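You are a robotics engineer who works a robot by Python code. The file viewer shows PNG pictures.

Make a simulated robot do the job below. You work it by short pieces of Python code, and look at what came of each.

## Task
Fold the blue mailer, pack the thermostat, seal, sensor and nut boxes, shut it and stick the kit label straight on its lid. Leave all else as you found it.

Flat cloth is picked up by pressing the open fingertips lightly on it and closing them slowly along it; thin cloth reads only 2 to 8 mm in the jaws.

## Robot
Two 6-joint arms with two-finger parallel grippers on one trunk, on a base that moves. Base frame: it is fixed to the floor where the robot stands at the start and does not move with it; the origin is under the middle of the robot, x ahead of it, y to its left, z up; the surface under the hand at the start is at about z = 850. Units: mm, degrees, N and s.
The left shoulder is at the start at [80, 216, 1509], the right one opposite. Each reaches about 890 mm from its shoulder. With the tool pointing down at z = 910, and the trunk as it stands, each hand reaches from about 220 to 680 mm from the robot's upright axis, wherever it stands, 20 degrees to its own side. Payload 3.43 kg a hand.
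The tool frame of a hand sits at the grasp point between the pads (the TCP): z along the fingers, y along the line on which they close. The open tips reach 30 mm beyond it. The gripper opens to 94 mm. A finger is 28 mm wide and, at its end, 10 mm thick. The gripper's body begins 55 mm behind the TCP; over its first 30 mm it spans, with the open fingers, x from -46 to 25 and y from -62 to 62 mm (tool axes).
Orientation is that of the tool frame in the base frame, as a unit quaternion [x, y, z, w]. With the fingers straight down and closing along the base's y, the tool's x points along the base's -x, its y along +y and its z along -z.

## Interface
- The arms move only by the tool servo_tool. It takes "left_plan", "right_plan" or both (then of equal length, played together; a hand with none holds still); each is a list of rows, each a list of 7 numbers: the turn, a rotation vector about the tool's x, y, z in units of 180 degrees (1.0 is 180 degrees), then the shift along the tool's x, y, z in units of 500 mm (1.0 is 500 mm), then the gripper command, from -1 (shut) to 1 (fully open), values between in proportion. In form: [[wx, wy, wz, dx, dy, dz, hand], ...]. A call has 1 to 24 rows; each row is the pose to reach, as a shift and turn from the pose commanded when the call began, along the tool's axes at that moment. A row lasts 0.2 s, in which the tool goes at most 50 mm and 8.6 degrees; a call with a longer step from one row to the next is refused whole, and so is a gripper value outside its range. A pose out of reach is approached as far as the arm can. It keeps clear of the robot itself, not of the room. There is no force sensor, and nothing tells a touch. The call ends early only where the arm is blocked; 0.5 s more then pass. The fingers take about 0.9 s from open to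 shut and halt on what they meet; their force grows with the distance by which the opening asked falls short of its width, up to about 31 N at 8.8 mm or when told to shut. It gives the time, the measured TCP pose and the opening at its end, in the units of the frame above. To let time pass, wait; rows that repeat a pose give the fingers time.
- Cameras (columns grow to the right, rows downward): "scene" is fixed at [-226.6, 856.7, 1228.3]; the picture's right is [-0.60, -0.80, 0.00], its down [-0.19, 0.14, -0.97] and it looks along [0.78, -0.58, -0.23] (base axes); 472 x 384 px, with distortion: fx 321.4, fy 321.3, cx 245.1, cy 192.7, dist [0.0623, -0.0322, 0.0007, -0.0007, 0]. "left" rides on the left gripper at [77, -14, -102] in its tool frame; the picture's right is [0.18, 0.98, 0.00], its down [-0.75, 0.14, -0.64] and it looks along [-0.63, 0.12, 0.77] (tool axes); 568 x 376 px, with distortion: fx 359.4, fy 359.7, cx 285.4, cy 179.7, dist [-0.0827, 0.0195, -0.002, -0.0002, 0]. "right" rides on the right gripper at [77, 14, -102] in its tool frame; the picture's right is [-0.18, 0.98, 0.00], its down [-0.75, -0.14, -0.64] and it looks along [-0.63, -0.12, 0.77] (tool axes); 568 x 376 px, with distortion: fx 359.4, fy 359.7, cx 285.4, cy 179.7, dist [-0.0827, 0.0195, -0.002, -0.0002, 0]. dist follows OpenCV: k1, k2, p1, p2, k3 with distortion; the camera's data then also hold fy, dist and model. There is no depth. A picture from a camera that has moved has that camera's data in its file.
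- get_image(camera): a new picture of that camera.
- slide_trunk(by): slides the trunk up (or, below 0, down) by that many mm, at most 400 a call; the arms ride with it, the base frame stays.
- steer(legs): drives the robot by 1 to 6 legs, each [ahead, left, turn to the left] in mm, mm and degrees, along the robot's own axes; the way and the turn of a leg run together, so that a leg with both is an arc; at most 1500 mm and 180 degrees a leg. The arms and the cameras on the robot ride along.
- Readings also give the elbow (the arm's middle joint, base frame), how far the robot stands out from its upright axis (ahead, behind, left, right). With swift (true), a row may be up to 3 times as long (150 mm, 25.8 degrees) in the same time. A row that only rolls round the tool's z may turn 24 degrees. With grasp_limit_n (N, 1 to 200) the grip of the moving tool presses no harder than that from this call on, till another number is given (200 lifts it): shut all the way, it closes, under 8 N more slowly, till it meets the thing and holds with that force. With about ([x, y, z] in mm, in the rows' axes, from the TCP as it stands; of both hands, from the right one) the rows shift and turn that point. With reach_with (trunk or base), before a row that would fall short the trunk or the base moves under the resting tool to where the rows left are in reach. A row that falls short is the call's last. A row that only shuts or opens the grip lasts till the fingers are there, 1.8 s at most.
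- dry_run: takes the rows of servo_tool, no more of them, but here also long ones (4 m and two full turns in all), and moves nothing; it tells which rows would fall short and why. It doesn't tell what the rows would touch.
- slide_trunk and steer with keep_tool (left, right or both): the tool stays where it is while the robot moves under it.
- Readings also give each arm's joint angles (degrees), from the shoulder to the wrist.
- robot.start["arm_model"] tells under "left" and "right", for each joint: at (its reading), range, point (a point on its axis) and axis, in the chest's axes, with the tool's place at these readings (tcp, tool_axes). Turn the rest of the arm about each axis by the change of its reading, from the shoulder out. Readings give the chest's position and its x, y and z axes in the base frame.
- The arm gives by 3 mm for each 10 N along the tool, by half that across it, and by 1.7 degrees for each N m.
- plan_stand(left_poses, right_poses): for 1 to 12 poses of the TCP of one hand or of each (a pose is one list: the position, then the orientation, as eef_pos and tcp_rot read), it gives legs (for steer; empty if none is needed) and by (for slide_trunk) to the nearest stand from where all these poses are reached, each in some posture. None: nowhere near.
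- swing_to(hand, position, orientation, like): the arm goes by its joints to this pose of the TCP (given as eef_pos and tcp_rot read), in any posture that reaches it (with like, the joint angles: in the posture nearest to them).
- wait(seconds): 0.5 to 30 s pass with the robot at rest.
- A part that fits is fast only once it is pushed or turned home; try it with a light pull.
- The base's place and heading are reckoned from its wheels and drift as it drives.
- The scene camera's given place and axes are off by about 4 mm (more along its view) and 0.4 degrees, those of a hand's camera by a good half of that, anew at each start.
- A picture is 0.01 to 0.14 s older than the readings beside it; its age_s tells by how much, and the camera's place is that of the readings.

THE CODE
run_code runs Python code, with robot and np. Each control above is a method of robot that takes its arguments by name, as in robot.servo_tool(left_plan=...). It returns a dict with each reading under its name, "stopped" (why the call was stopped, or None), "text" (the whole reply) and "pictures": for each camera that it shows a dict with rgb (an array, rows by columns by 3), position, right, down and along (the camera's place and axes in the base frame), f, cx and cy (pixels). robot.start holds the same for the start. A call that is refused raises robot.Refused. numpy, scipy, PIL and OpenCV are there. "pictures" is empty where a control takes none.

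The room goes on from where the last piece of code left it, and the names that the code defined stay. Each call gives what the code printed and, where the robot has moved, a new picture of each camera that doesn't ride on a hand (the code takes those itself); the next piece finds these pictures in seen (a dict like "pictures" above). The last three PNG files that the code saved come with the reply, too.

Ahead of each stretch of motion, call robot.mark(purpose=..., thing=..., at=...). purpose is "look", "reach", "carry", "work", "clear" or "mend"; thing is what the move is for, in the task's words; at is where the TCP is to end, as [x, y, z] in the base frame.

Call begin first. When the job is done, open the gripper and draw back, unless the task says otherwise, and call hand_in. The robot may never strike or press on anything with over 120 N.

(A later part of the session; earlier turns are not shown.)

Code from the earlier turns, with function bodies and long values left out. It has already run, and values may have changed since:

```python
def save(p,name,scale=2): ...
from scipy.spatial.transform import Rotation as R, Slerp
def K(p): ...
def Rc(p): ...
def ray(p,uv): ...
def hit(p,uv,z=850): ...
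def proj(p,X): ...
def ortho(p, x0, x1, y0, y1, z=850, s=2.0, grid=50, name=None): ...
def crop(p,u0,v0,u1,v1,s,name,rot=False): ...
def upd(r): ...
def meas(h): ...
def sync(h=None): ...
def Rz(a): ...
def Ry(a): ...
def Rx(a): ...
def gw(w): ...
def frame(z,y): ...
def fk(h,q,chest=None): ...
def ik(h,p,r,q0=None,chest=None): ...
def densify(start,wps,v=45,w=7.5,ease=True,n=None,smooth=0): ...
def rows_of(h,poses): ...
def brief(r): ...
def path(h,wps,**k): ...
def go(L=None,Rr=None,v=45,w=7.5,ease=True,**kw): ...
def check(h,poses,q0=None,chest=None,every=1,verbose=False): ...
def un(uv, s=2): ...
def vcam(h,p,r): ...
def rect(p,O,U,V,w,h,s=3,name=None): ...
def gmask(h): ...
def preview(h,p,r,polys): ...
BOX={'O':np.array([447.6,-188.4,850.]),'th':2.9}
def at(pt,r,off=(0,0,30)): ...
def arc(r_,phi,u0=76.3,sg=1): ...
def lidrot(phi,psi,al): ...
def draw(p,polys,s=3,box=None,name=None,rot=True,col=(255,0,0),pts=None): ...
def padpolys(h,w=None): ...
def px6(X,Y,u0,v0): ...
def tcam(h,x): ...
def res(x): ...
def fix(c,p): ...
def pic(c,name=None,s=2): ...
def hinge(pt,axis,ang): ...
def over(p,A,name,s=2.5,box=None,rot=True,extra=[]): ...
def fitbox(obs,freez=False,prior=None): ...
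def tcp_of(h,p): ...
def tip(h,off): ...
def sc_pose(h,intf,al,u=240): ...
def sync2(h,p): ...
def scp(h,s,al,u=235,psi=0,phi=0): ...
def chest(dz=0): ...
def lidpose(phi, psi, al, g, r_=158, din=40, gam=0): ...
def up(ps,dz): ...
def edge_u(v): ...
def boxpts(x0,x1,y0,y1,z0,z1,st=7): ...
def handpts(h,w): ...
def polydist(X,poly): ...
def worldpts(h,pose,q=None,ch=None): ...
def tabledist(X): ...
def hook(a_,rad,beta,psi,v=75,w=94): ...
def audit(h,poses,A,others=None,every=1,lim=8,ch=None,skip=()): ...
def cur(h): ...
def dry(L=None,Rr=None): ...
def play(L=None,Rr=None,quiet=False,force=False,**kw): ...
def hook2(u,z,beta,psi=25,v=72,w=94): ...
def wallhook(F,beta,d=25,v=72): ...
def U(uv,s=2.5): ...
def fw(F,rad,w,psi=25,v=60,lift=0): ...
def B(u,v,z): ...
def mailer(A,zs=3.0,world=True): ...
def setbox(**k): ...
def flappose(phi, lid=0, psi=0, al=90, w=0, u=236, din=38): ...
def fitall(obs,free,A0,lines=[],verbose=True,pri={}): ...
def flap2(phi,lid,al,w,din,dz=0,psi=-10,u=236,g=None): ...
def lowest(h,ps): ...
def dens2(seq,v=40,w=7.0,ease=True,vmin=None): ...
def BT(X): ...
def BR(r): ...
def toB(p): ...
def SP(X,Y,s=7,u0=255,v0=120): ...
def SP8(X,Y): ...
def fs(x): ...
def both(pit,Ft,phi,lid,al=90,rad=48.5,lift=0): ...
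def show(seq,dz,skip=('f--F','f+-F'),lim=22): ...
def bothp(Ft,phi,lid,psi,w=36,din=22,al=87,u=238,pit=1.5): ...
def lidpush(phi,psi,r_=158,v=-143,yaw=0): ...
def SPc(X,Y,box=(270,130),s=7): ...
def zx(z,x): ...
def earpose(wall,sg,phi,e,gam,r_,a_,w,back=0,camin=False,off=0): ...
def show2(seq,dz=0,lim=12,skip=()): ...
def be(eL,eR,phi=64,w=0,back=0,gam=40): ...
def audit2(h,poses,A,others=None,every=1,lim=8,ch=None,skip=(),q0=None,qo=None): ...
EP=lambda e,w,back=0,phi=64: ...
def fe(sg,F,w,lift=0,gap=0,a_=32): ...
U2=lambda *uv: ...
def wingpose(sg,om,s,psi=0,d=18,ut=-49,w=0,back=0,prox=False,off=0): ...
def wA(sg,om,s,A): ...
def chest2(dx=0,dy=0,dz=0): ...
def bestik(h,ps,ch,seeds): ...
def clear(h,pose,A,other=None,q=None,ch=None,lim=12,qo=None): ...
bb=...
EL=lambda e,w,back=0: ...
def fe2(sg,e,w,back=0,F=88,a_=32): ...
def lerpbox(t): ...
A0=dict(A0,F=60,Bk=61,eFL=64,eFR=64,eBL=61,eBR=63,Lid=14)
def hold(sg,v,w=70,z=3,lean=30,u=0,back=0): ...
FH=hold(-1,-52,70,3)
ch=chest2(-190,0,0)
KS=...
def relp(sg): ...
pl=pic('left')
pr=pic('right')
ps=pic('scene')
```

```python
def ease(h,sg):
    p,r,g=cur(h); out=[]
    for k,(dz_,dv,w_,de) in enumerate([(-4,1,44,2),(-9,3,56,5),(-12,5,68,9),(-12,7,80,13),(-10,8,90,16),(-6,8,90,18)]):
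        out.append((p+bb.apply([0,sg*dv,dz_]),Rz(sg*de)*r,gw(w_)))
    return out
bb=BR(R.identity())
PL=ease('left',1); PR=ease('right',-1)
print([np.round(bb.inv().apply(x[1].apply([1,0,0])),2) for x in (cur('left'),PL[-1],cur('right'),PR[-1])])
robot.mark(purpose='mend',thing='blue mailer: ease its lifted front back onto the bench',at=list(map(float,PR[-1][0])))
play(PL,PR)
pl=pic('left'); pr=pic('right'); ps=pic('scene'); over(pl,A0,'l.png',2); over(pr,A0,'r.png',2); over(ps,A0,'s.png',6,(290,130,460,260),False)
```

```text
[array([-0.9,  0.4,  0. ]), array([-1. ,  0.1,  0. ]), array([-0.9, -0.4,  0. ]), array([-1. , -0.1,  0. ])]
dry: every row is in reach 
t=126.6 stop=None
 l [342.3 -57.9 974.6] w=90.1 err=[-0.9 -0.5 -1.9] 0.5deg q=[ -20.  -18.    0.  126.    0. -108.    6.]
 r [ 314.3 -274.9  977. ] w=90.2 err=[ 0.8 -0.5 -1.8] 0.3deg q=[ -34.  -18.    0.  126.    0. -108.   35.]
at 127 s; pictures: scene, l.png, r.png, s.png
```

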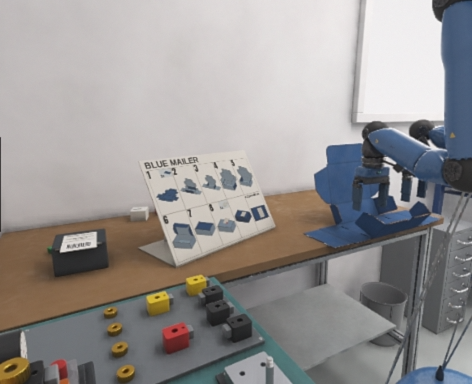

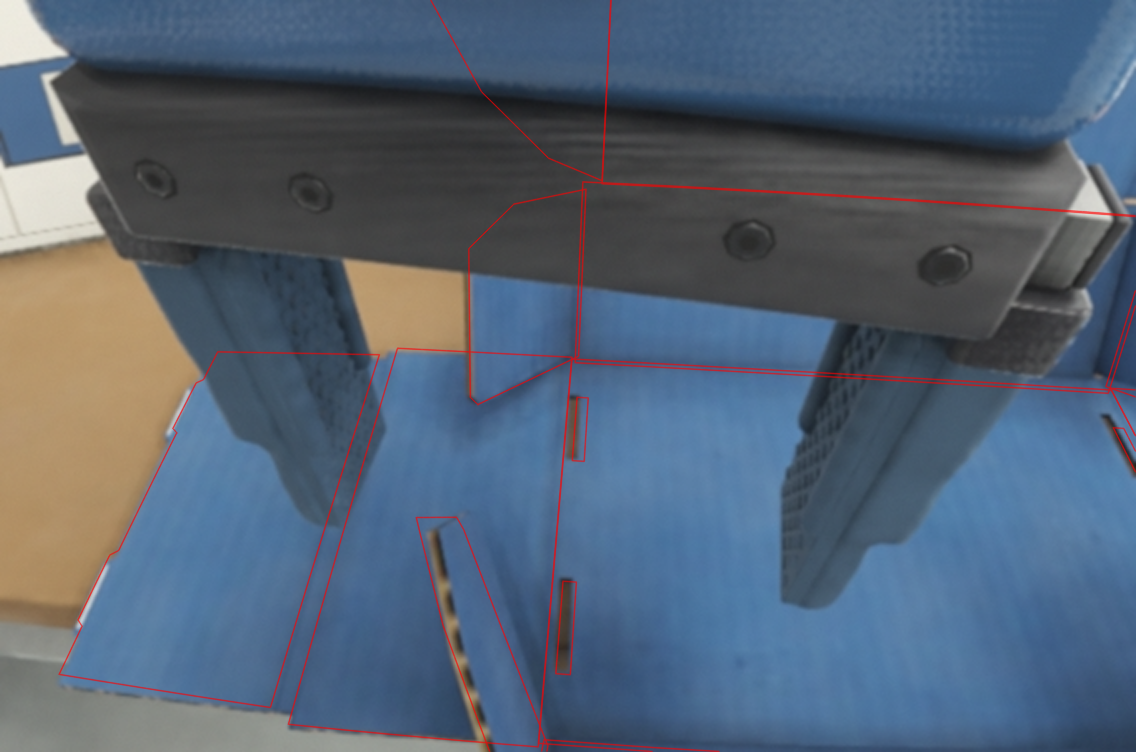

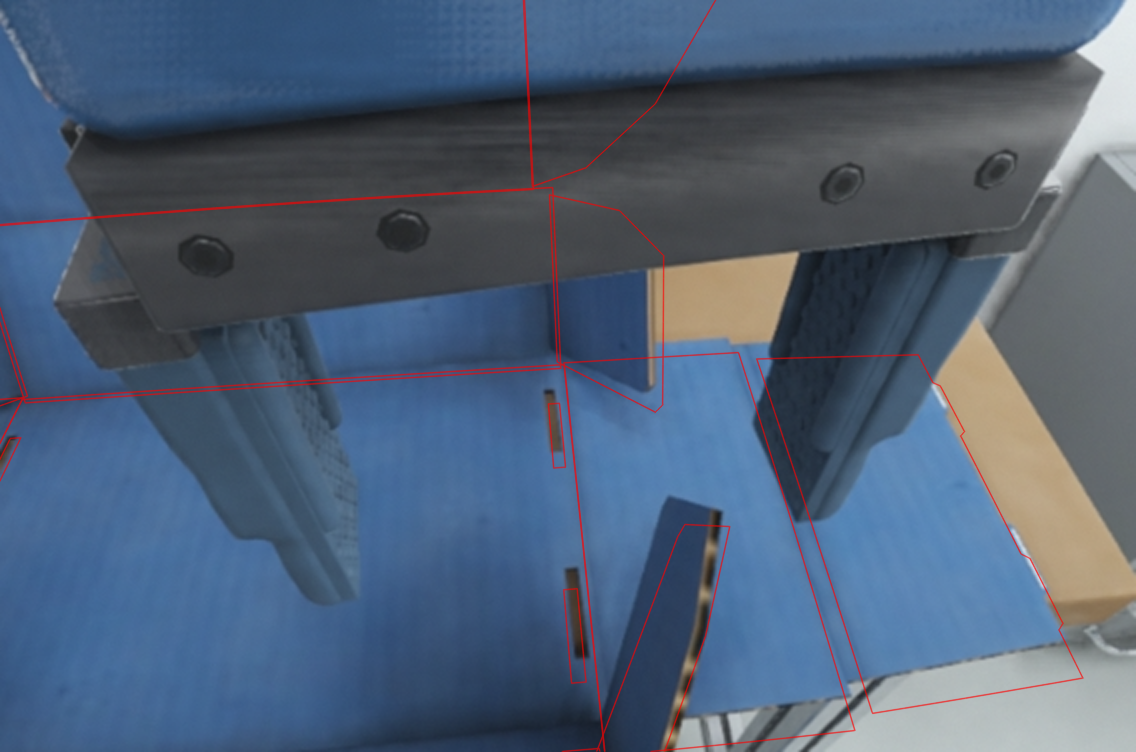

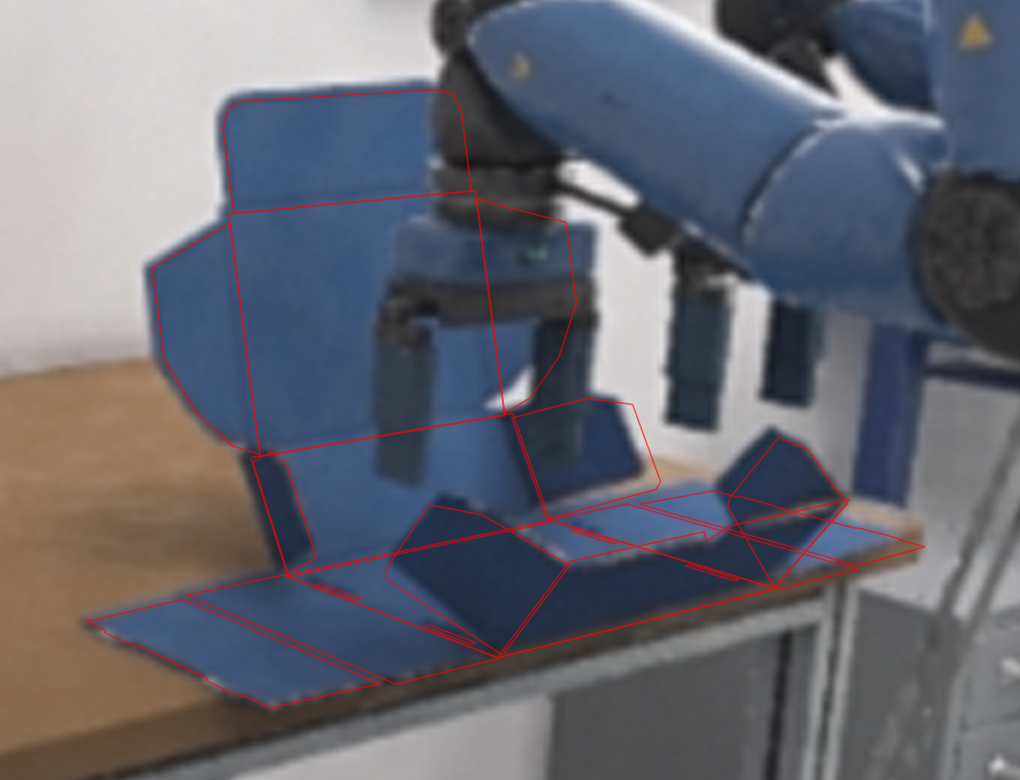

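```python
obs=[(pr,U2(549,391),'',(55.5,-111,3)),(pr,U2(571,569),'',(-24.5,-111,3)),(pr,U2(582,657),'',(-55.5,-111,3)),(pr,U2(1060,641),'iR',11),(pr,U2(846,692),'oR',3),(pr,U2(729,339),'oR',2),(pr,U2(668,497),'eFR',2),(pr,U2(712,511),'eFR',3),(pr,U2(648,389),'eBR',2),
(pl,U2(575,397),'',(55.5,111,3)),(pl,U2(566,579),'',(-24.5,111,3)),(pl,U2(563,675),'',(-55.5,111,3)),(pl,U2(60,683),'iL',11),(pl,U2(290,725),'oL',3),(pl,U2(462,518),'eFL',2),(pl,U2(440,528),'eFL',3),(pl,U2(475,402),'eBL',2)]
A0=fitall(obs,['x','y','th','Bk','F','eBL','eBR','eFL','eFR'],A0)
crop(pr,0,40,100,110,8,'r.png',True); crop(pl,480,30,568,100,8,'l.png',True)
print('edge R',[np.round(toB(x),1) for x in hit(pr,U2((1052,601),(1130,596)),850)],'L',[np.round(toB(x),1) for x in hit(pl,U2((3,598),(82,603)),850)])
```

```text
{'x': 379.4, 'y': -172.0, 'th': -6.2, 'Bk': 61.7, 'F': 55.4, 'eBL': 64.2, 'eBR': 64.9, 'eFL': 68.5, 'eFR': 67.7} res [ 0.5  0.8  0.7  0.3  0.7 -0.5 -3.6  0.  -1.2 -2.4  1.6  1.3  0.1 -0.1 -0.3  1.  -0.1 -0.5  0.2  1.2 -0.4  0.6  0.1  2.5  1.4 -0.9 -0.6 -1.5 -4.2  3.   2.3
 -0.9 -0.1  0.5]
edge R [array([ -55.2, -275. ,    0. ]), array([ -57.3, -304.4,    0. ])] L [array([-41.9, 306.7,   0. ]), array([-41.7, 276.9,   0. ])]
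at 127 s; pictures: r.png, l.png
```

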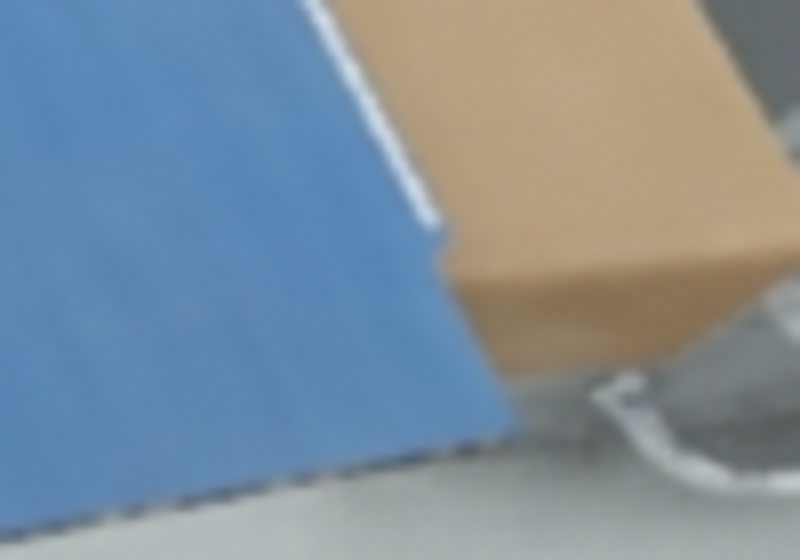

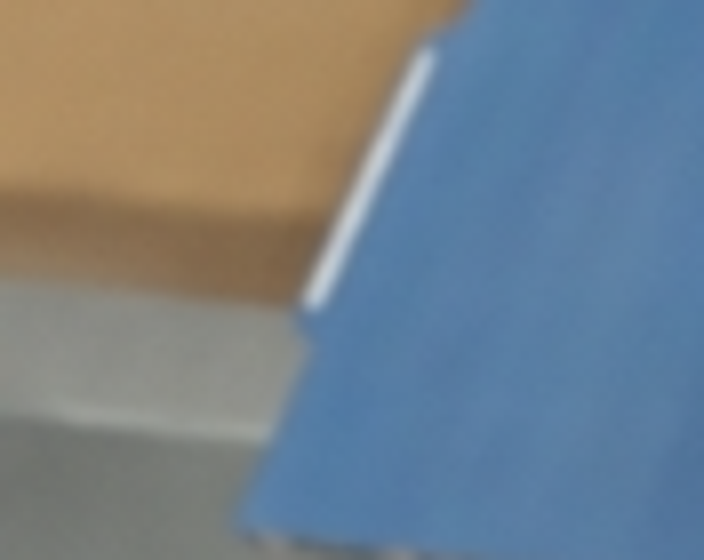

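```python
WP=lambda om,s,w=0,back=0,off=0: wingpose(-1,om,s,34,18,-57,w,back,True,off)
robot.mark(purpose='reach',thing='blue mailer: right side wing (base backs to give the wrist room)',at=list(map(float,WP(0,0)[0])))
r=robot.steer(legs=[[-190,0,0]],keep_tool='both'); upd(r); brief(r); print(r['robot x, y, heading'],r['chest position'])
pl=pic('left'); pr=pic('right'); ps=pic('scene'); over(pl,A0,'l.png',2); over(pr,A0,'r.png',2)
```

```text
t=131.2 stop=None
 l [336.2 -58.2 974.2] w=90.1 err=[-7.  -0.8 -2.3] 0.6deg q=[ -11.   11.    0.   96.    0. -107.   -3.]
 r [ 309.4 -275.   976.6] w=90.2 err=[-4.1 -0.6 -2.2] 0.4deg q=[ -19.    9.    0.   98.    0. -108.   20.]
[-158.9, -188.2, -0.7] [-155.3, -187.6, 1472.1]
at 131 s; pictures: scene, l.png, r.png
```

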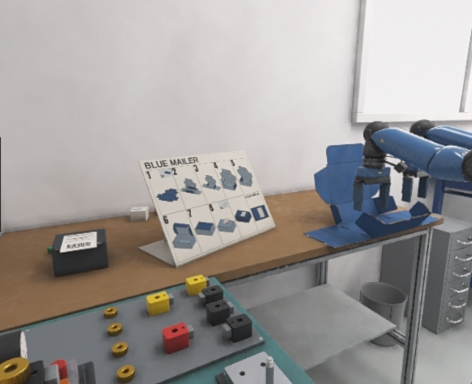

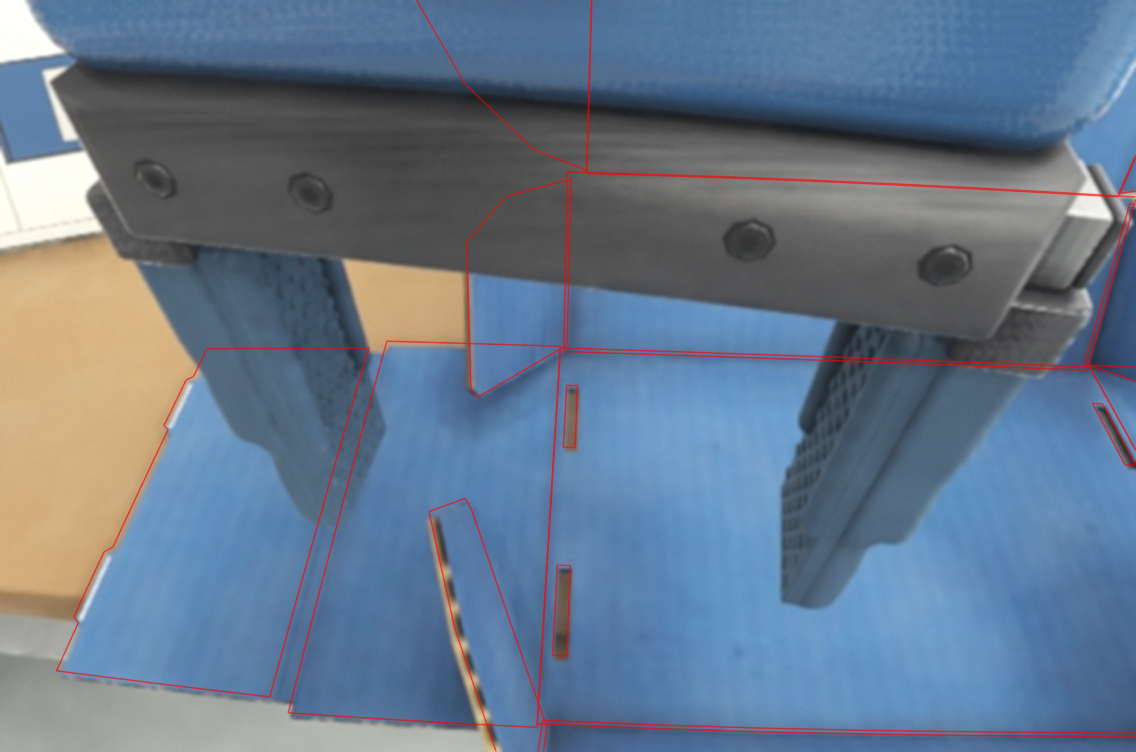

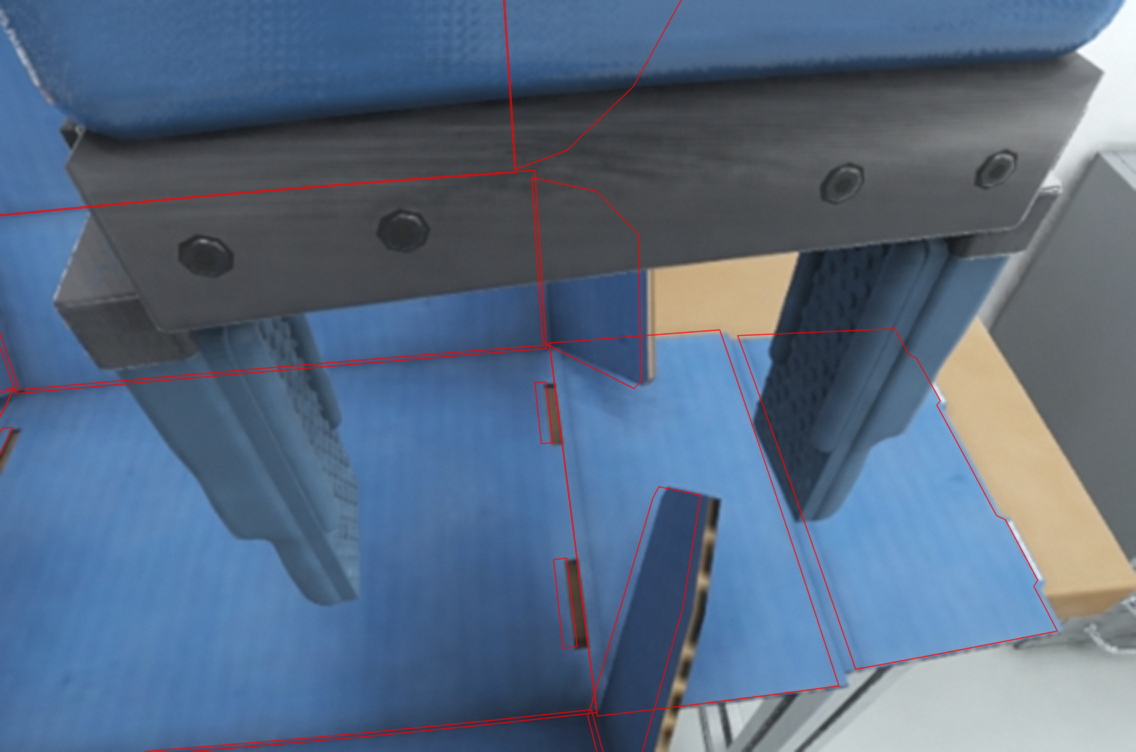

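```python
sync2('left',pl); sync2('right',pr); setbox(O=BOX['O']+[-0.6,-1.5,0]); bb=BR(R.identity())
BOX0=dict(BOX)
FHp=lambda z,back=0,lean=30,u=8,v=-52: hold(-1,v,70,z,lean,u,back)
l0=cur('left'); sl=Slerp([0,1],R.concatenate([l0[1],FHp(3)[1]]))
PL=densify(l0,[(B(-25,60,128),sl(.35),gw(80)),(B(0,10,112),sl(.7),gw(70)),FHp(3,42),FHp(3,8),FHp(3-3)[:3]+(6,)],v=34)
D=bb.apply([-13,0,0]); setbox(O=BOX['O']+D)
end=WP(0,0,30,48,1); r0=cur('right'); sl=Slerp([0,1],R.concatenate([r0[1],end[1]]))
PR=densify(r0,[(B(-95,-180,135),sl(.3),gw(60)),(B(-130,-250,75),sl(.7),gw(34)),end],v=40)
BOX.update(BOX0)
n=max(len(PL),len(PR)); print(len(PL),len(PR))
audit2('left',PL,A0,PR,lim=8); audit2('right',PR,A0,None,lim=12); dry(PL+[PL[-1]]*(n-len(PL)),PR+[PR[-1]]*(n-len(PR)))
```

```text
reading vs picture [ 0.7 -0.  -0.5] [0.1 0.  0.1]
reading vs picture [-0.   0.3  0.4] [-0.  -0.1  0.1]
16 15
   l 13 [  8. -44.  40.]  ['f+-base 5', 'f+-table 7', 'f--base 5', 'f--table 7']
   l 14 [  8. -46.  35.]  ['f+-base 0', 'f+-table 2', 'f--base 0', 'f--table 2']
   l 15 [  8. -47.  32.]  ['f+-base 1', 'f+-table -1', 'f--base 1', 'f--table -1']
left 16 rows, ik 0.0 min [ -17.   11.    0.   54.    1. -106.  -86.] max [-11.  25.   0.  96.  31. -75.  -5.] step 8.0 end [-17.  25.   0.  54.  31. -75. -86.]
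right 15 rows, ik 0.0 min [ -17.  -24.    0.   54.    2. -106.  -48.] max [ 44.   6.   0. 119. 104. -73.  21.] step 13.0 end [ 43. -11.   0.  54. 104. -78. -48.]
dry: right hand would fall short: row 9, 10, 11, 12, 13, 14, 15, 16 (row 9: the arm would meet the robot's body; short by 18.0 mm and 7.0 degrees; another posture of the arm reaches the last pose; with reach_with the robot looks for a place from which the rows are in reach)
at 131 s; pictures: scene
```

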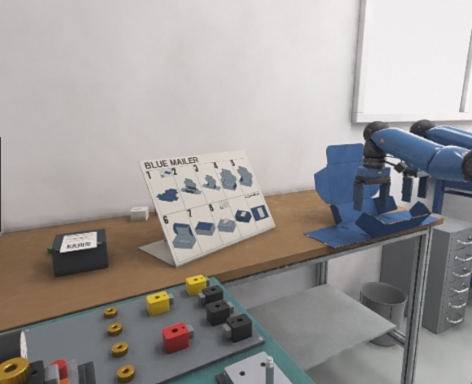

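```python
ch=chest2(); q=None
for i,ps_ in enumerate(PR):
    q,e=ik('right',ps_[0],ps_[1],q); pts=fk('right',q)[2]; print(i+1,np.round(q),'elbow',np.round(pts[3]-ch[0]),'wrist',np.round(pts[5]-ch[0]))
setbox(O=BOX0['O']+D)
for psi in (34,45):
  q=np.array([-49,-13,0,100,-61,-70,57.])
  for k in [(88,24),(36,76),(36,44),(36,21),(35,0),(21,0),(10,0),(0,0)]:
    ps_=wingpose(-1,*k,psi,18,-57,0,0,True); q,e=ik('right',ps_[0],ps_[1],q); pts=fk('right',q)[2]
    t=robot.dry_run(right_plan=rows_of('right',[ps_]))['text']
    print(psi,k,np.round(q),'elbow',np.round(pts[3]-ch[0]),'wrist',np.round(pts[5]-ch[0]),t[:110])
BOX.update(BOX0)
```

```text
1 [ -17.    6.    0.  102.    2. -106.   20.] elbow [ 151. -195. -356.] wrist [ 451. -106. -290.]
2 [ -13.    1.    0.  109.    7. -102.   21.] elbow [ 119. -207. -362.] wrist [ 424. -141. -291.]
3 [ -8.  -4.   0. 114.  12. -97.  20.] elbow [  86. -215. -364.] wrist [ 396. -175. -294.]
4 [ -2. -10.   0. 118.  18. -92.  19.] elbow [  53. -217. -363.] wrist [ 367. -207. -301.]
5 [  4. -14.   0. 119.  24. -87.  15.] elbow [  24. -212. -360.] wrist [ 339. -236. -313.]
6 [ 10. -18.   0. 118.  31. -81.  11.] elbow [   3. -203. -356.] wrist [ 316. -260. -337.]
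7 [ 16. -21.   0. 116.  39. -76.   4.] elbow [ -12. -189. -352.] wrist [ 293. -283. -362.]
8 [ 23. -23.   0. 112.  48. -73.  -3.] elbow [ -19. -174. -349.] wrist [ 271. -302. -390.]
9 [ 30. -24.   0. 107.  57. -73. -11.] elbow [ -18. -159. -347.] wrist [ 249. -319. -419.]
10 [ 37. -24.   0. 102.  65. -74. -18.] elbow [ -11. -148. -347.] wrist [ 228. -333. -450.]
11 [ 41. -23.   0.  94.  73. -74. -24.] elbow [  -1. -147. -349.] wrist [ 215. -338. -485.]
12 [ 43. -21.   0.  85.  81. -74. -31.] elbow [  10. -153. -352.] wrist [ 206. -338. -524.]
13 [ 44. -18.   0.  74.  90. -74. -37.] elbow [  24. -164. -356.] wrist [ 199. -335. -562.]
14 [ 44. -14.   0.  62.  99. -76. -44.] elbow [  42. -182. -361.] wrist [ 193. -329. -601.]
15 [ 43. -11.   0.  54. 104. -78. -48.] elbow [  54. -194. -363.] wrist [ 191. -326. -620.]
34 (88, 24) [-47. -13.   0. 103. -57. -70.  52.] elbow [  46. -249. -361.] wrist [ 264.  -19. -400.] every row is in reach
34 (36, 76) [-38. -19.   0. 102. -58. -59.  53.] elbow [  10. -267. -354.] wrist [ 258.  -80. -431.] every row is in reach
34 (36, 44) [-18. -27.   0. 108. -29. -29.  48.] elbow [ -46. -255. -340.] wrist [ 249. -163. -423.] every row is in reach
34 (36, 21) [  0. -28.   0. 105.  41. -20.  -8.] elbow [ -58. -214. -338.] wrist [ 242. -219. -446.] every row is in reach
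34 (35, 0) [ 15. -25.   0.  95.  85. -36. -39.] elbow [ -37. -184. -344.] wrist [ 238. -262. -488.] every row is in reach
34 (21, 0) [ 24. -20.   0.  81.  99. -50. -45.] elbow [  -3. -180. -353.] wrist [ 235. -288. -537.] every row is in reach
34 (10, 0) [ 28. -14.   0.  68. 108. -59. -48.] elbow [  29. -191. -360.] wrist [ 234. -300. -580.] every row is in reach
34 (0, 0) [ 29.  -8.   0.  51. 115. -68. -52.] elbow [  67. -210. -364.] wrist [ 233. -303. -621.] every row is in reach
45 (88, 24) [-44.  -9.   0. 105. -46. -80.  43.] elbow [  63. -230. -364.] wrist [ 294.   -9. -367.] every row is in reach
45 (36, 76) [-35. -16.   0. 105. -46. -69.  41.] elbow [  27. -251. -359.] wrist [ 287.  -70. -399.] every row is in reach
45 (36, 44) [-13. -24.   0. 113.  -9. -44.  27.] elbow [ -33. -241. -346.] wrist [ 276. -172. -389.] every row is in reach
45 (36, 21) [  7. -25.   0. 108.  38. -40.  -7.] elbow [ -40. -201. -344.] wrist [ 269. -241. -417.] every row is in reach
45 (35, 0) [ 22. -21.   0.  97.  71. -53. -27.] elbow [ -12. -180. -351.] wrist [ 263. -293. -468.] every row is in reach
45 (21, 0) [ 30. -16.   0.  81.  85. -63. -36.] elbow [  24. -185. -359.] wrist [ 260. -323. -525.] every row is in reach
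45 (10, 0) [ 33.  -9.   0.  65.  94. -71. -41.] elbow [  58. -204. -363.] wrist [ 259. -337. -574.] every row is in reach
45 (0, 0) [ 34.  -1.   0.  44. 102. -79. -48.] elbow [ 102. -233. -363.] wrist [ 258. -341. -621.] every row is in reach
at 131 s; pictures: scene
```

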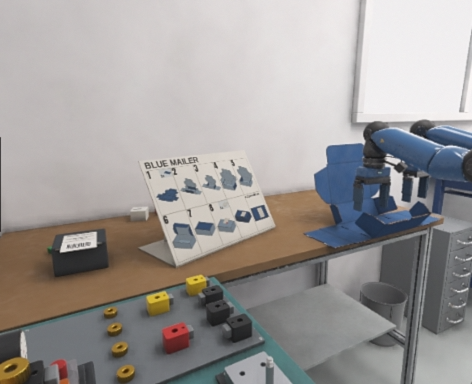

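```python
def tp(sg,pt,psi,th,w,prox=True):
    a3=np.array([0,sg*np.cos(np.radians(th)),np.sin(np.radians(th))]); uu=np.array([1.,0,0]); c,s_=np.cos(np.radians(psi)),np.sin(np.radians(psi))
    return at(pt,zx(c*uu-s_*a3,(s_*uu+c*a3)*(-1 if prox else 1)))+(gw(w) if w>0 else -1.,)
setbox(O=BOX0['O']+D)
end=WP(0,0,30,42,1)
PR=densify(r0,[tp(-1,(-52,-175,108),80,68,62),tp(-1,(-72,-232,72),62,38,34),tp(-1,(-90,-243,28),46,14,30),end],v=40)
BOX.update(BOX0)
q=None
for i,ps_ in enumerate(PR):
    q,e=ik('right',ps_[0],ps_[1],q); pts=fk('right',q)[2]; print(i+1,np.round(q),'elbow',np.round(pts[3]-ch[0]))
n=max(len(PL),len(PR))
audit2('right',PR,A0,None,lim=12); dry(PL+[PL[-1]]*(n-len(PL)),PR+[PR[-1]]*(n-len(PR)))
```

```text
1 [ -16.    7.    0.  102.    3. -106.   19.] elbow [ 154. -195. -355.]
2 [ -11.    3.    0.  107.    8. -102.   17.] elbow [ 130. -207. -360.]
3 [ -4.  -1.   0. 110.  15. -99.  13.] elbow [ 107. -215. -363.]
4 [  3.  -4.   0. 113.  21. -96.   9.] elbow [  87. -217. -364.]
5 [  9.  -8.   0. 112.  28. -90.   5.] elbow [  65. -214. -364.]
6 [ 15. -11.   0. 111.  35. -86.  -0.] elbow [  48. -209. -363.]
7 [ 21. -13.   0. 108.  43. -83.  -7.] elbow [  37. -201. -362.]
8 [ 27. -14.   0. 104.  51. -81. -14.] elbow [  33. -193. -361.]
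9 [ 33. -14.   0.  99.  58. -81. -20.] elbow [  33. -187. -360.]
10 [ 36. -15.   0.  94.  65. -79. -25.] elbow [  31. -182. -360.]
11 [ 39. -15.   0.  87.  72. -78. -30.] elbow [  33. -180. -360.]
12 [ 42. -14.   0.  80.  79. -79. -35.] elbow [  37. -180. -360.]
13 [ 44. -13.   0.  73.  85. -79. -39.] elbow [  43. -183. -361.]
14 [ 44. -13.   0.  66.  92. -78. -43.] elbow [  46. -186. -361.]
15 [ 42. -12.   0.  58. 101. -76. -46.] elbow [  51. -192. -362.]
16 [ 41. -11.   0.  54. 105. -76. -49.] elbow [  54. -196. -363.]
right 16 rows, ik 0.0 min [ -16.  -15.    0.   54.    3. -106.  -49.] max [ 44.   7.   0. 113. 105. -76.  19.] step 8.0 end [ 41. -11.   0.  54. 105. -76. -49.]
dry: right hand would fall short: row 12, 13, 14, 15, 16 (row 12: the arm would meet the robot's body; short by 12.0 mm and 6.0 degrees; another posture of the arm reaches the last pose; with reach_with the robot looks for a place from which the rows are in reach)
at 131 s; pictures: scene
```

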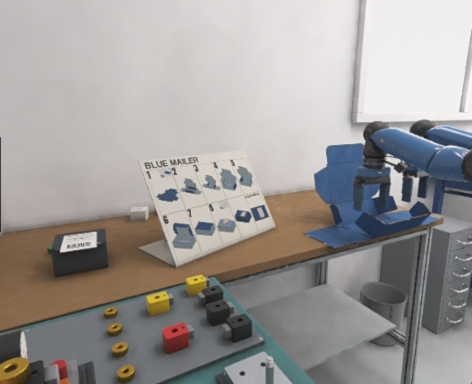

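```python
for q1 in (25,32,38,44,50):
    s_=''
    for q2 in (-24,-20,-16,-12,-8,-4):
        p_,r_,_=fk('right',[q1,q2,0,85,70,-80,-30])
        p2_,r2_,_=fk('right',[q1,3,0,85,70,-80,-30])
        t=robot.dry_run(right_plan=rows_of('right',[(p2_,r2_,1),(p_,r_,1)]))['text']
        s_+=' ok ' if 'every row' in t else ' -- '
    print(q1,s_)
```

```text
25  --  ok  ok  ok  ok  ok 
32  --  --  ok  ok  ok  ok 
38  --  --  --  ok  ok  ok 
44  --  --  --  ok  ok  ok 
50  --  --  --  ok  ok  ok
at 131 s; pictures: scene
```

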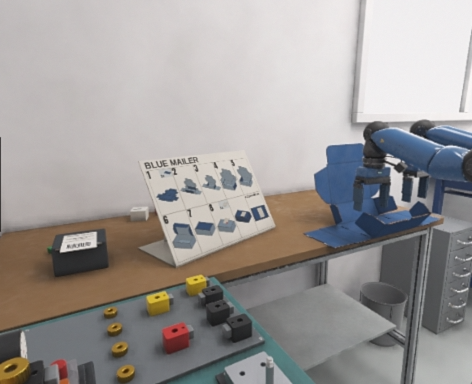

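```python
setbox(O=BOX0['O']+D)
end=wingpose(-1,0,0,39,18,-57,30,40,True,1)
PR=densify(r0,[tp(-1,(-50,-175,108),82,68,62),tp(-1,(-64,-232,72),68,38,34),tp(-1,(-86,-243,28),54,14,30),end],v=40)
BOX.update(BOX0)
q=None;Q=[]
for i,ps_ in enumerate(PR): q,e=ik('right',ps_[0],ps_[1],q); Q.append(q)
print(np.round(np.array(Q)[:,:2].T))
n=max(len(PL),len(PR)); PL2=PL+[PL[-1]]*(n-len(PL)); PR2=PR+[PR[-1]]*(n-len(PR))
audit2('right',PR,A0,None,lim=12); ok=dry(PL2,PR2)
if ok:
    robot.mark(purpose='reach',thing='blue mailer: hold its floor (left), right side wing (right)',at=list(map(float,WP(0,0)[0])))
    play(PL2,PR2)
    print(tip('left',(12,40,30)),tip('left',(12,-40,30)))
    pl=pic('left'); pr=pic('right'); over(pl,A0,'l.png',2); over(pr,A0,'r.png',2)
```

```text
[[-16. -10.  -4.   3.   9.  15.  22.  27.  32.  36.  39.  42.  44.  44.  44.  43.]
 [  7.   3.  -0.  -3.  -6.  -8.  -9. -10. -10. -10. -10.  -9.  -9.  -9.  -8.  -7.]]
right 16 rows, ik 0.0 min [ -16.  -10.    0.   51.    3. -106.  -47.] max [ 44.   7.   0. 111. 100. -81.  19.] step 8.0 end [ 43.  -7.   0.  51. 100. -81. -47.]
dry: every row is in reach 
dry: every row is in reach 
t=134.9 stop=None
 l [ 382.7 -220.5  885.1] w=70.2 err=[1.1 1.  3.1] 0.3deg q=[-17.  25.   0.  55.  30. -75. -86.]
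 r [ 227.2 -418.4  853.3] w=30.7 err=[0.2 0.8 0.8] 0.2deg q=[ 43.  -7.   0.  51. 100. -80. -47.]
[ 49.  -50.7   3.2] [-31.  -50.8   3. ]
at 135 s; pictures: scene, l.png, r.png
```

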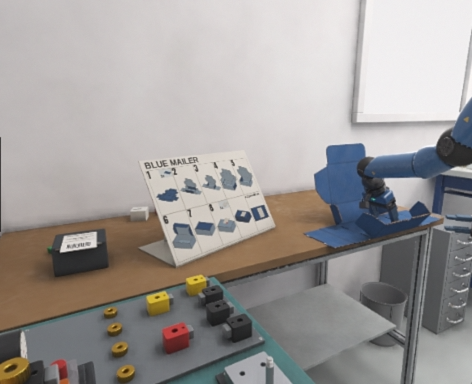

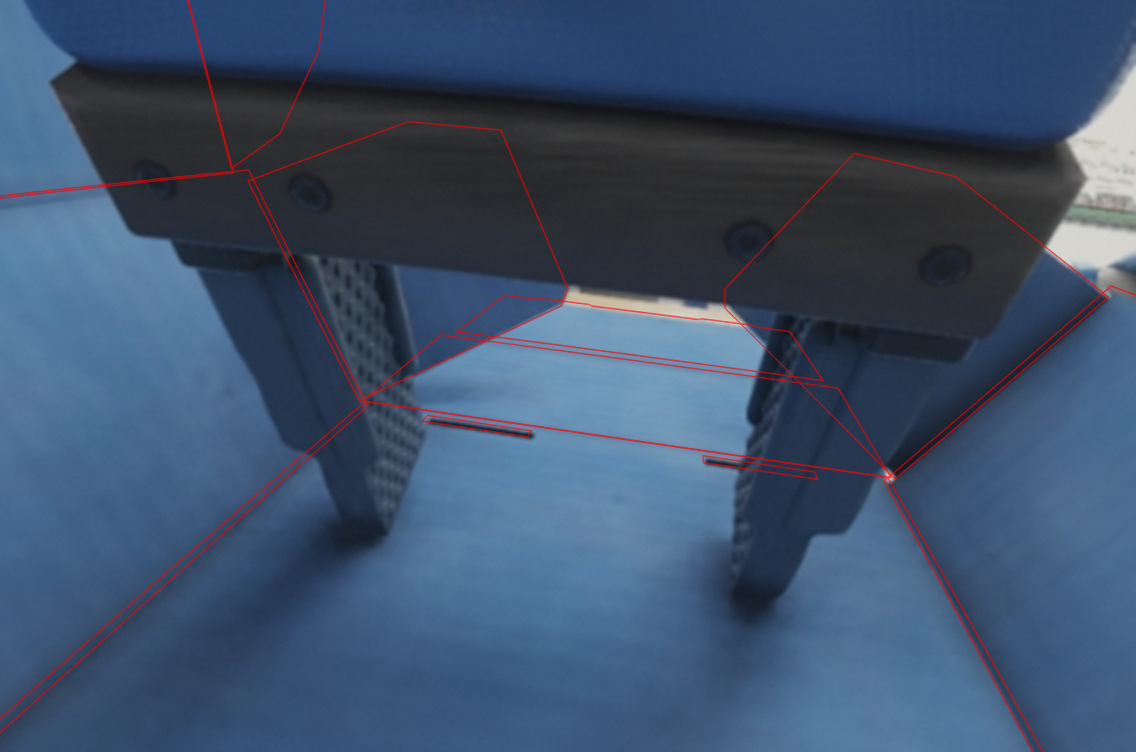

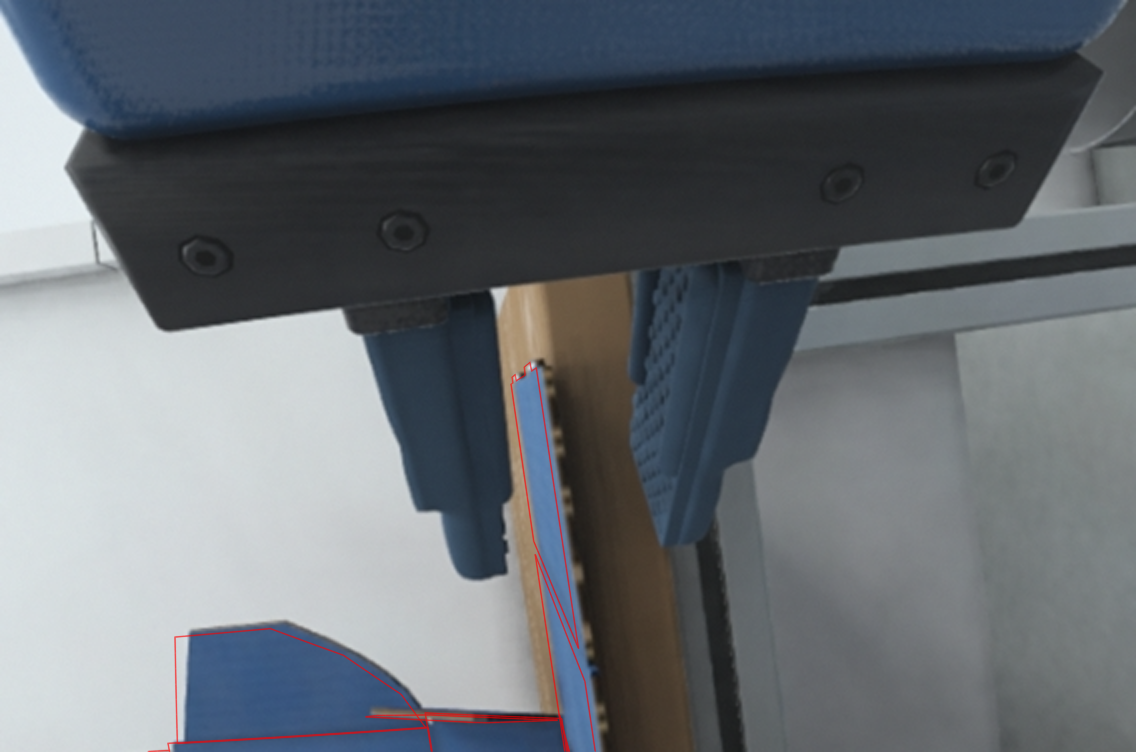

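```python
l0=cur('left'); robot.mark(purpose='carry',thing='blue mailer: draw it on so the right wing overhangs',at=list(map(float,l0[0]+D)))
play([(l0[0]+D*.3+[0,0,-1],l0[1],l0[2]),(l0[0]+D*.8+[0,0,-1.5],l0[1],l0[2]),(l0[0]+D*1.1+[0,0,-3],l0[1],l0[2])])
setbox(O=BOX0['O']+D)
pl=pic('left'); pr=pic('right'); over(pl,A0,'l.png',2); over(pr,A0,'r.png',2); print(tip('left',(12,40,30)),tip('left',(12,-40,30)))
```

```text
dry: every row is in reach 
t=135.7 stop=None
 l [ 372.8 -220.9  886.1] w=69.4 err=[ 5.4 -0.9  7.1] 0.2deg q=[-17.  22.   0.  58.  30. -76. -85.]
 r [ 226.9 -418.5  853.3] w=30.7 err=[-0.1  0.7  0.8] 0.3deg q=[ 43.  -7.   0.  51. 100. -80. -47.]
[ 52.3 -52.2   4.3] [-27.7 -52.4   4. ]
at 136 s; pictures: scene, l.png, r.png
```

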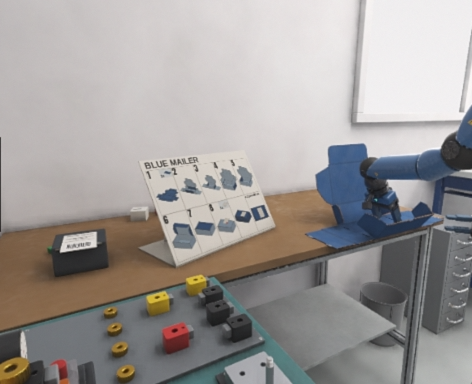

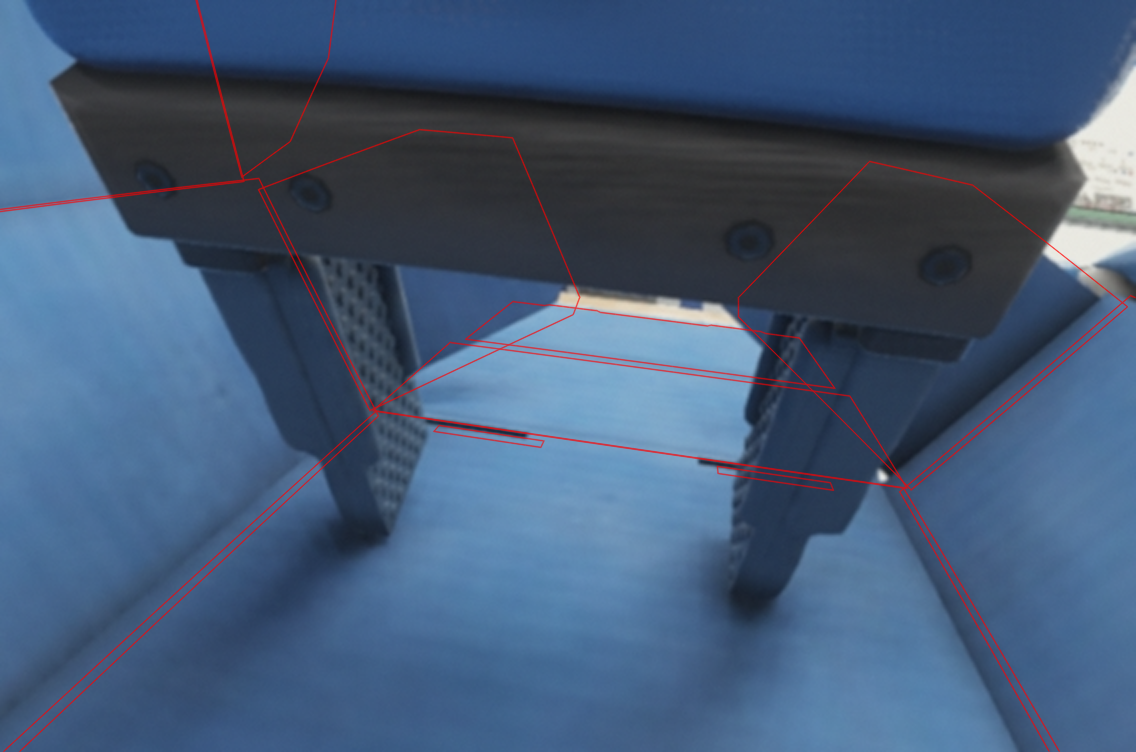

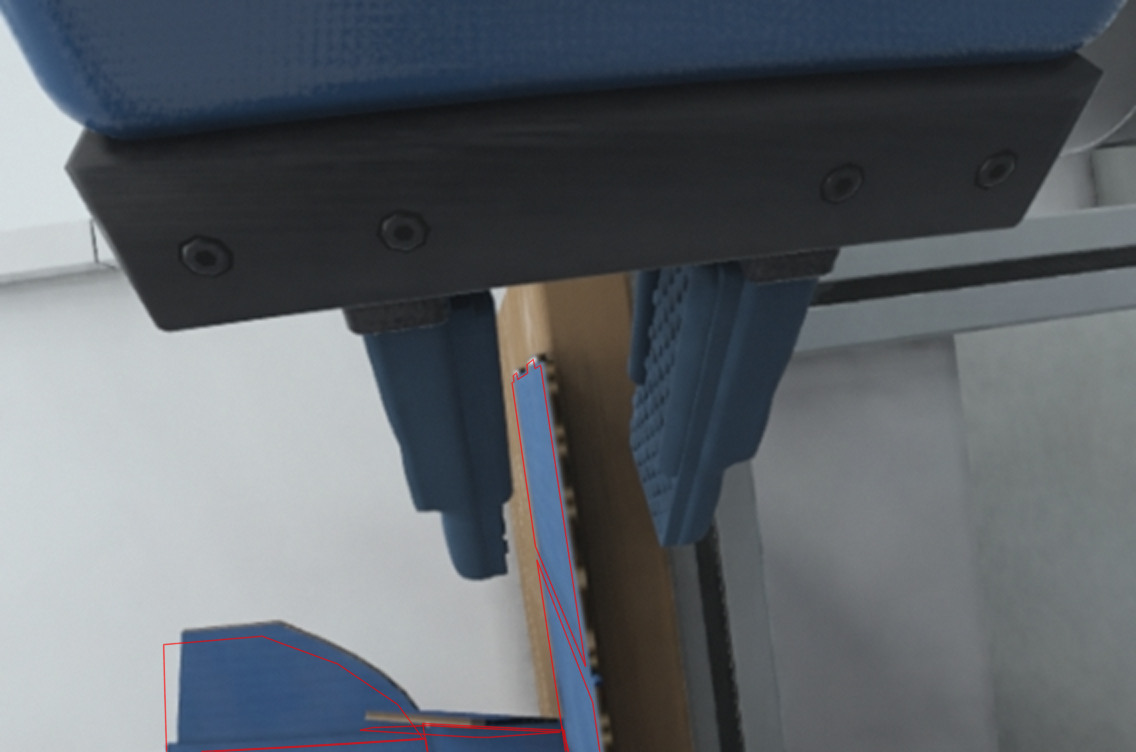

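```python
obs=[(pl,U2(527,435),'',(24.5,-111,3)),(pl,U2(698,461),'',(-24.5,-111,3)),(pl,U2(882,476),'base',0),(pl,U2(1100,294),'F',0),(pr,U2(538,358),'iR',11),(pr,U2(592,680),'oR',3)]
A0=fitall(obs,['x','y','th','F'],A0,pri={'th':1,'y':3})
e_=[toB([335+0.131*(y+143),y,850]) for y in (-400,-170,60)]; print(np.round(e_,1))
WP=lambda om,s,w=0,back=0,off=0: wingpose(-1,om,s,34,18,-58,w,back,True,off)
sync2('right',pr)
PR=path('right',[WP(0,0,26,18,1),WP(0,0,24,0,1)],v=20)+[WP(0,0,0,0,1)]
audit2('right',PR,A0,lim=6); dry(None,PR)
```

```text
{'x': 369.9, 'y': -175.3, 'th': -6.0, 'F': -36.3} res [ -0.3  -0.7  -0.7  -0.2  -0.4  -2.  106.5 -94.9   0.8   1.9   2.5  -0.7]
[[ -44.8 -230.6    0. ]
 [ -38.8    1.2    0. ]
 [ -32.9  233.1    0. ]]
reading vs picture [ 0.7 -1.1  0.9] [-0.1  0.   0. ]
   r 3 [ -83. -233.    2.]  ['f--table 5']
   r 4 [ -83. -233.    2.]  ['f+-iR 1', 'f+-table 6', 'f--iR 1', 'f--table 5']
right 5 rows, ik 0.0 min [ 29.  -8.   0.  50. 103. -78. -52.] max [ 40.  -7.   0.  51. 115. -68. -48.] step 7.0 end [ 29.  -7.   0.  50. 115. -68. -52.]
dry: every row is in reach
at 136 s; pictures: scene
```

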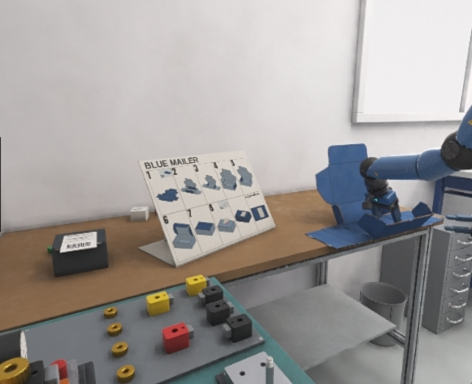

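```python
A0['F']=55.4
robot.mark(purpose='reach',thing='blue mailer: right side wing',at=list(map(float,WP(0,0)[0])))
play(None,PR)
pr=pic('right'); pl=pic('left'); over(pr,A0,'r.png',2); over(pl,A0,'l.png',1.5); print(tip('right',(0,0,30)))
```

```text
dry: every row is in reach 
t=138.0 stop=None
 l [ 371.  -220.1  885.9] w=69.6 err=[ 3.6 -0.1  6.9] 0.4deg q=[-17.  22.   0.  59.  30. -76. -85.]
 r [ 263.2 -400.   854.8] w=2.0 err=[ 0.  -1.4  2.3] 0.5deg q=[ 29.  -8.   0.  52. 115. -68. -51.]
[ -57.7 -218.1    4.7]
at 138 s; pictures: scene, r.png, l.png
```

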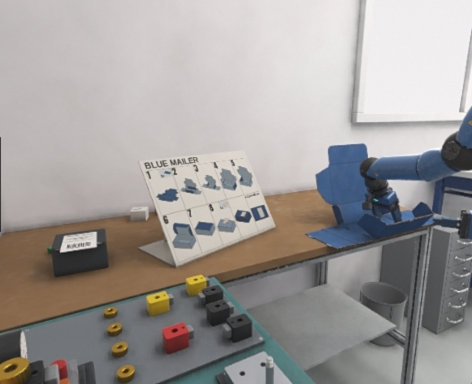

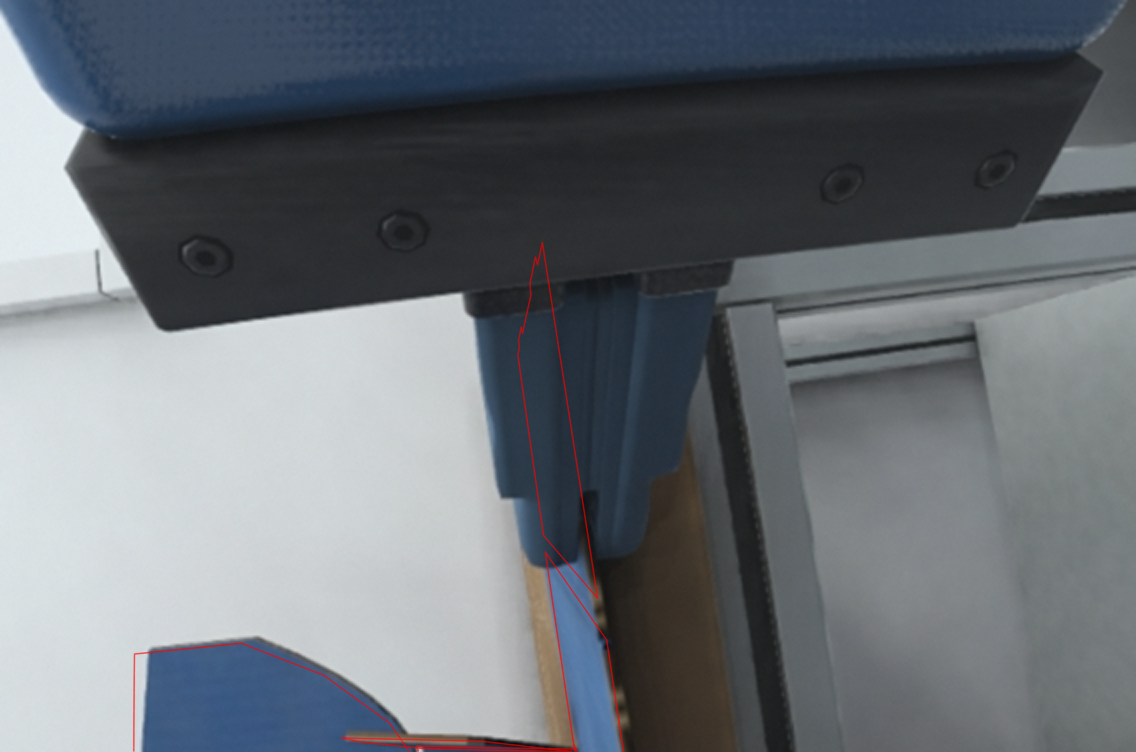

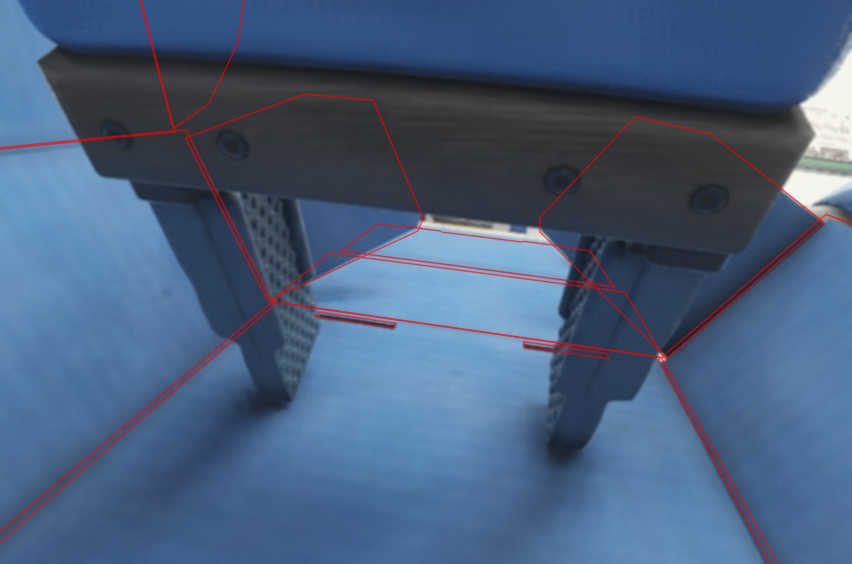

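```python
sync2('right',pr)
robot.mark(purpose='work',thing='blue mailer: fold the right side wall up',at=list(map(float,WP(88,24)[0])))
PR=[WP(o,0) for o in (4,9,15,21,27,32,36)]
play(None,PR)
A1=wA(-1,36,0,A0)
pr=pic('right'); pl=pic('left'); ps=pic('scene'); over(pr,A1,'r.png',2); over(pl,A1,'l.png',2); over(ps,A1,'s.png',6,(290,130,472,260),False)
```

```text
reading vs picture [ 1.9 -1.6  1.1] [ 0.1  0.2 -0.1]
dry: every row is in reach 
t=139.8 stop=None
 l [ 369.3 -219.1  885.5] w=70.0 err=[1.9 0.9 6.5] 0.3deg q=[-17.  22.   0.  59.  30. -76. -85.]
 r [ 266.4 -380.3  918.9] w=2.0 err=[ 0.9 -3.9 -1.5] 0.3deg q=[ 16. -24.   0.  95.  83. -37. -38.]
at 140 s; pictures: scene, r.png, l.png, s.png
```

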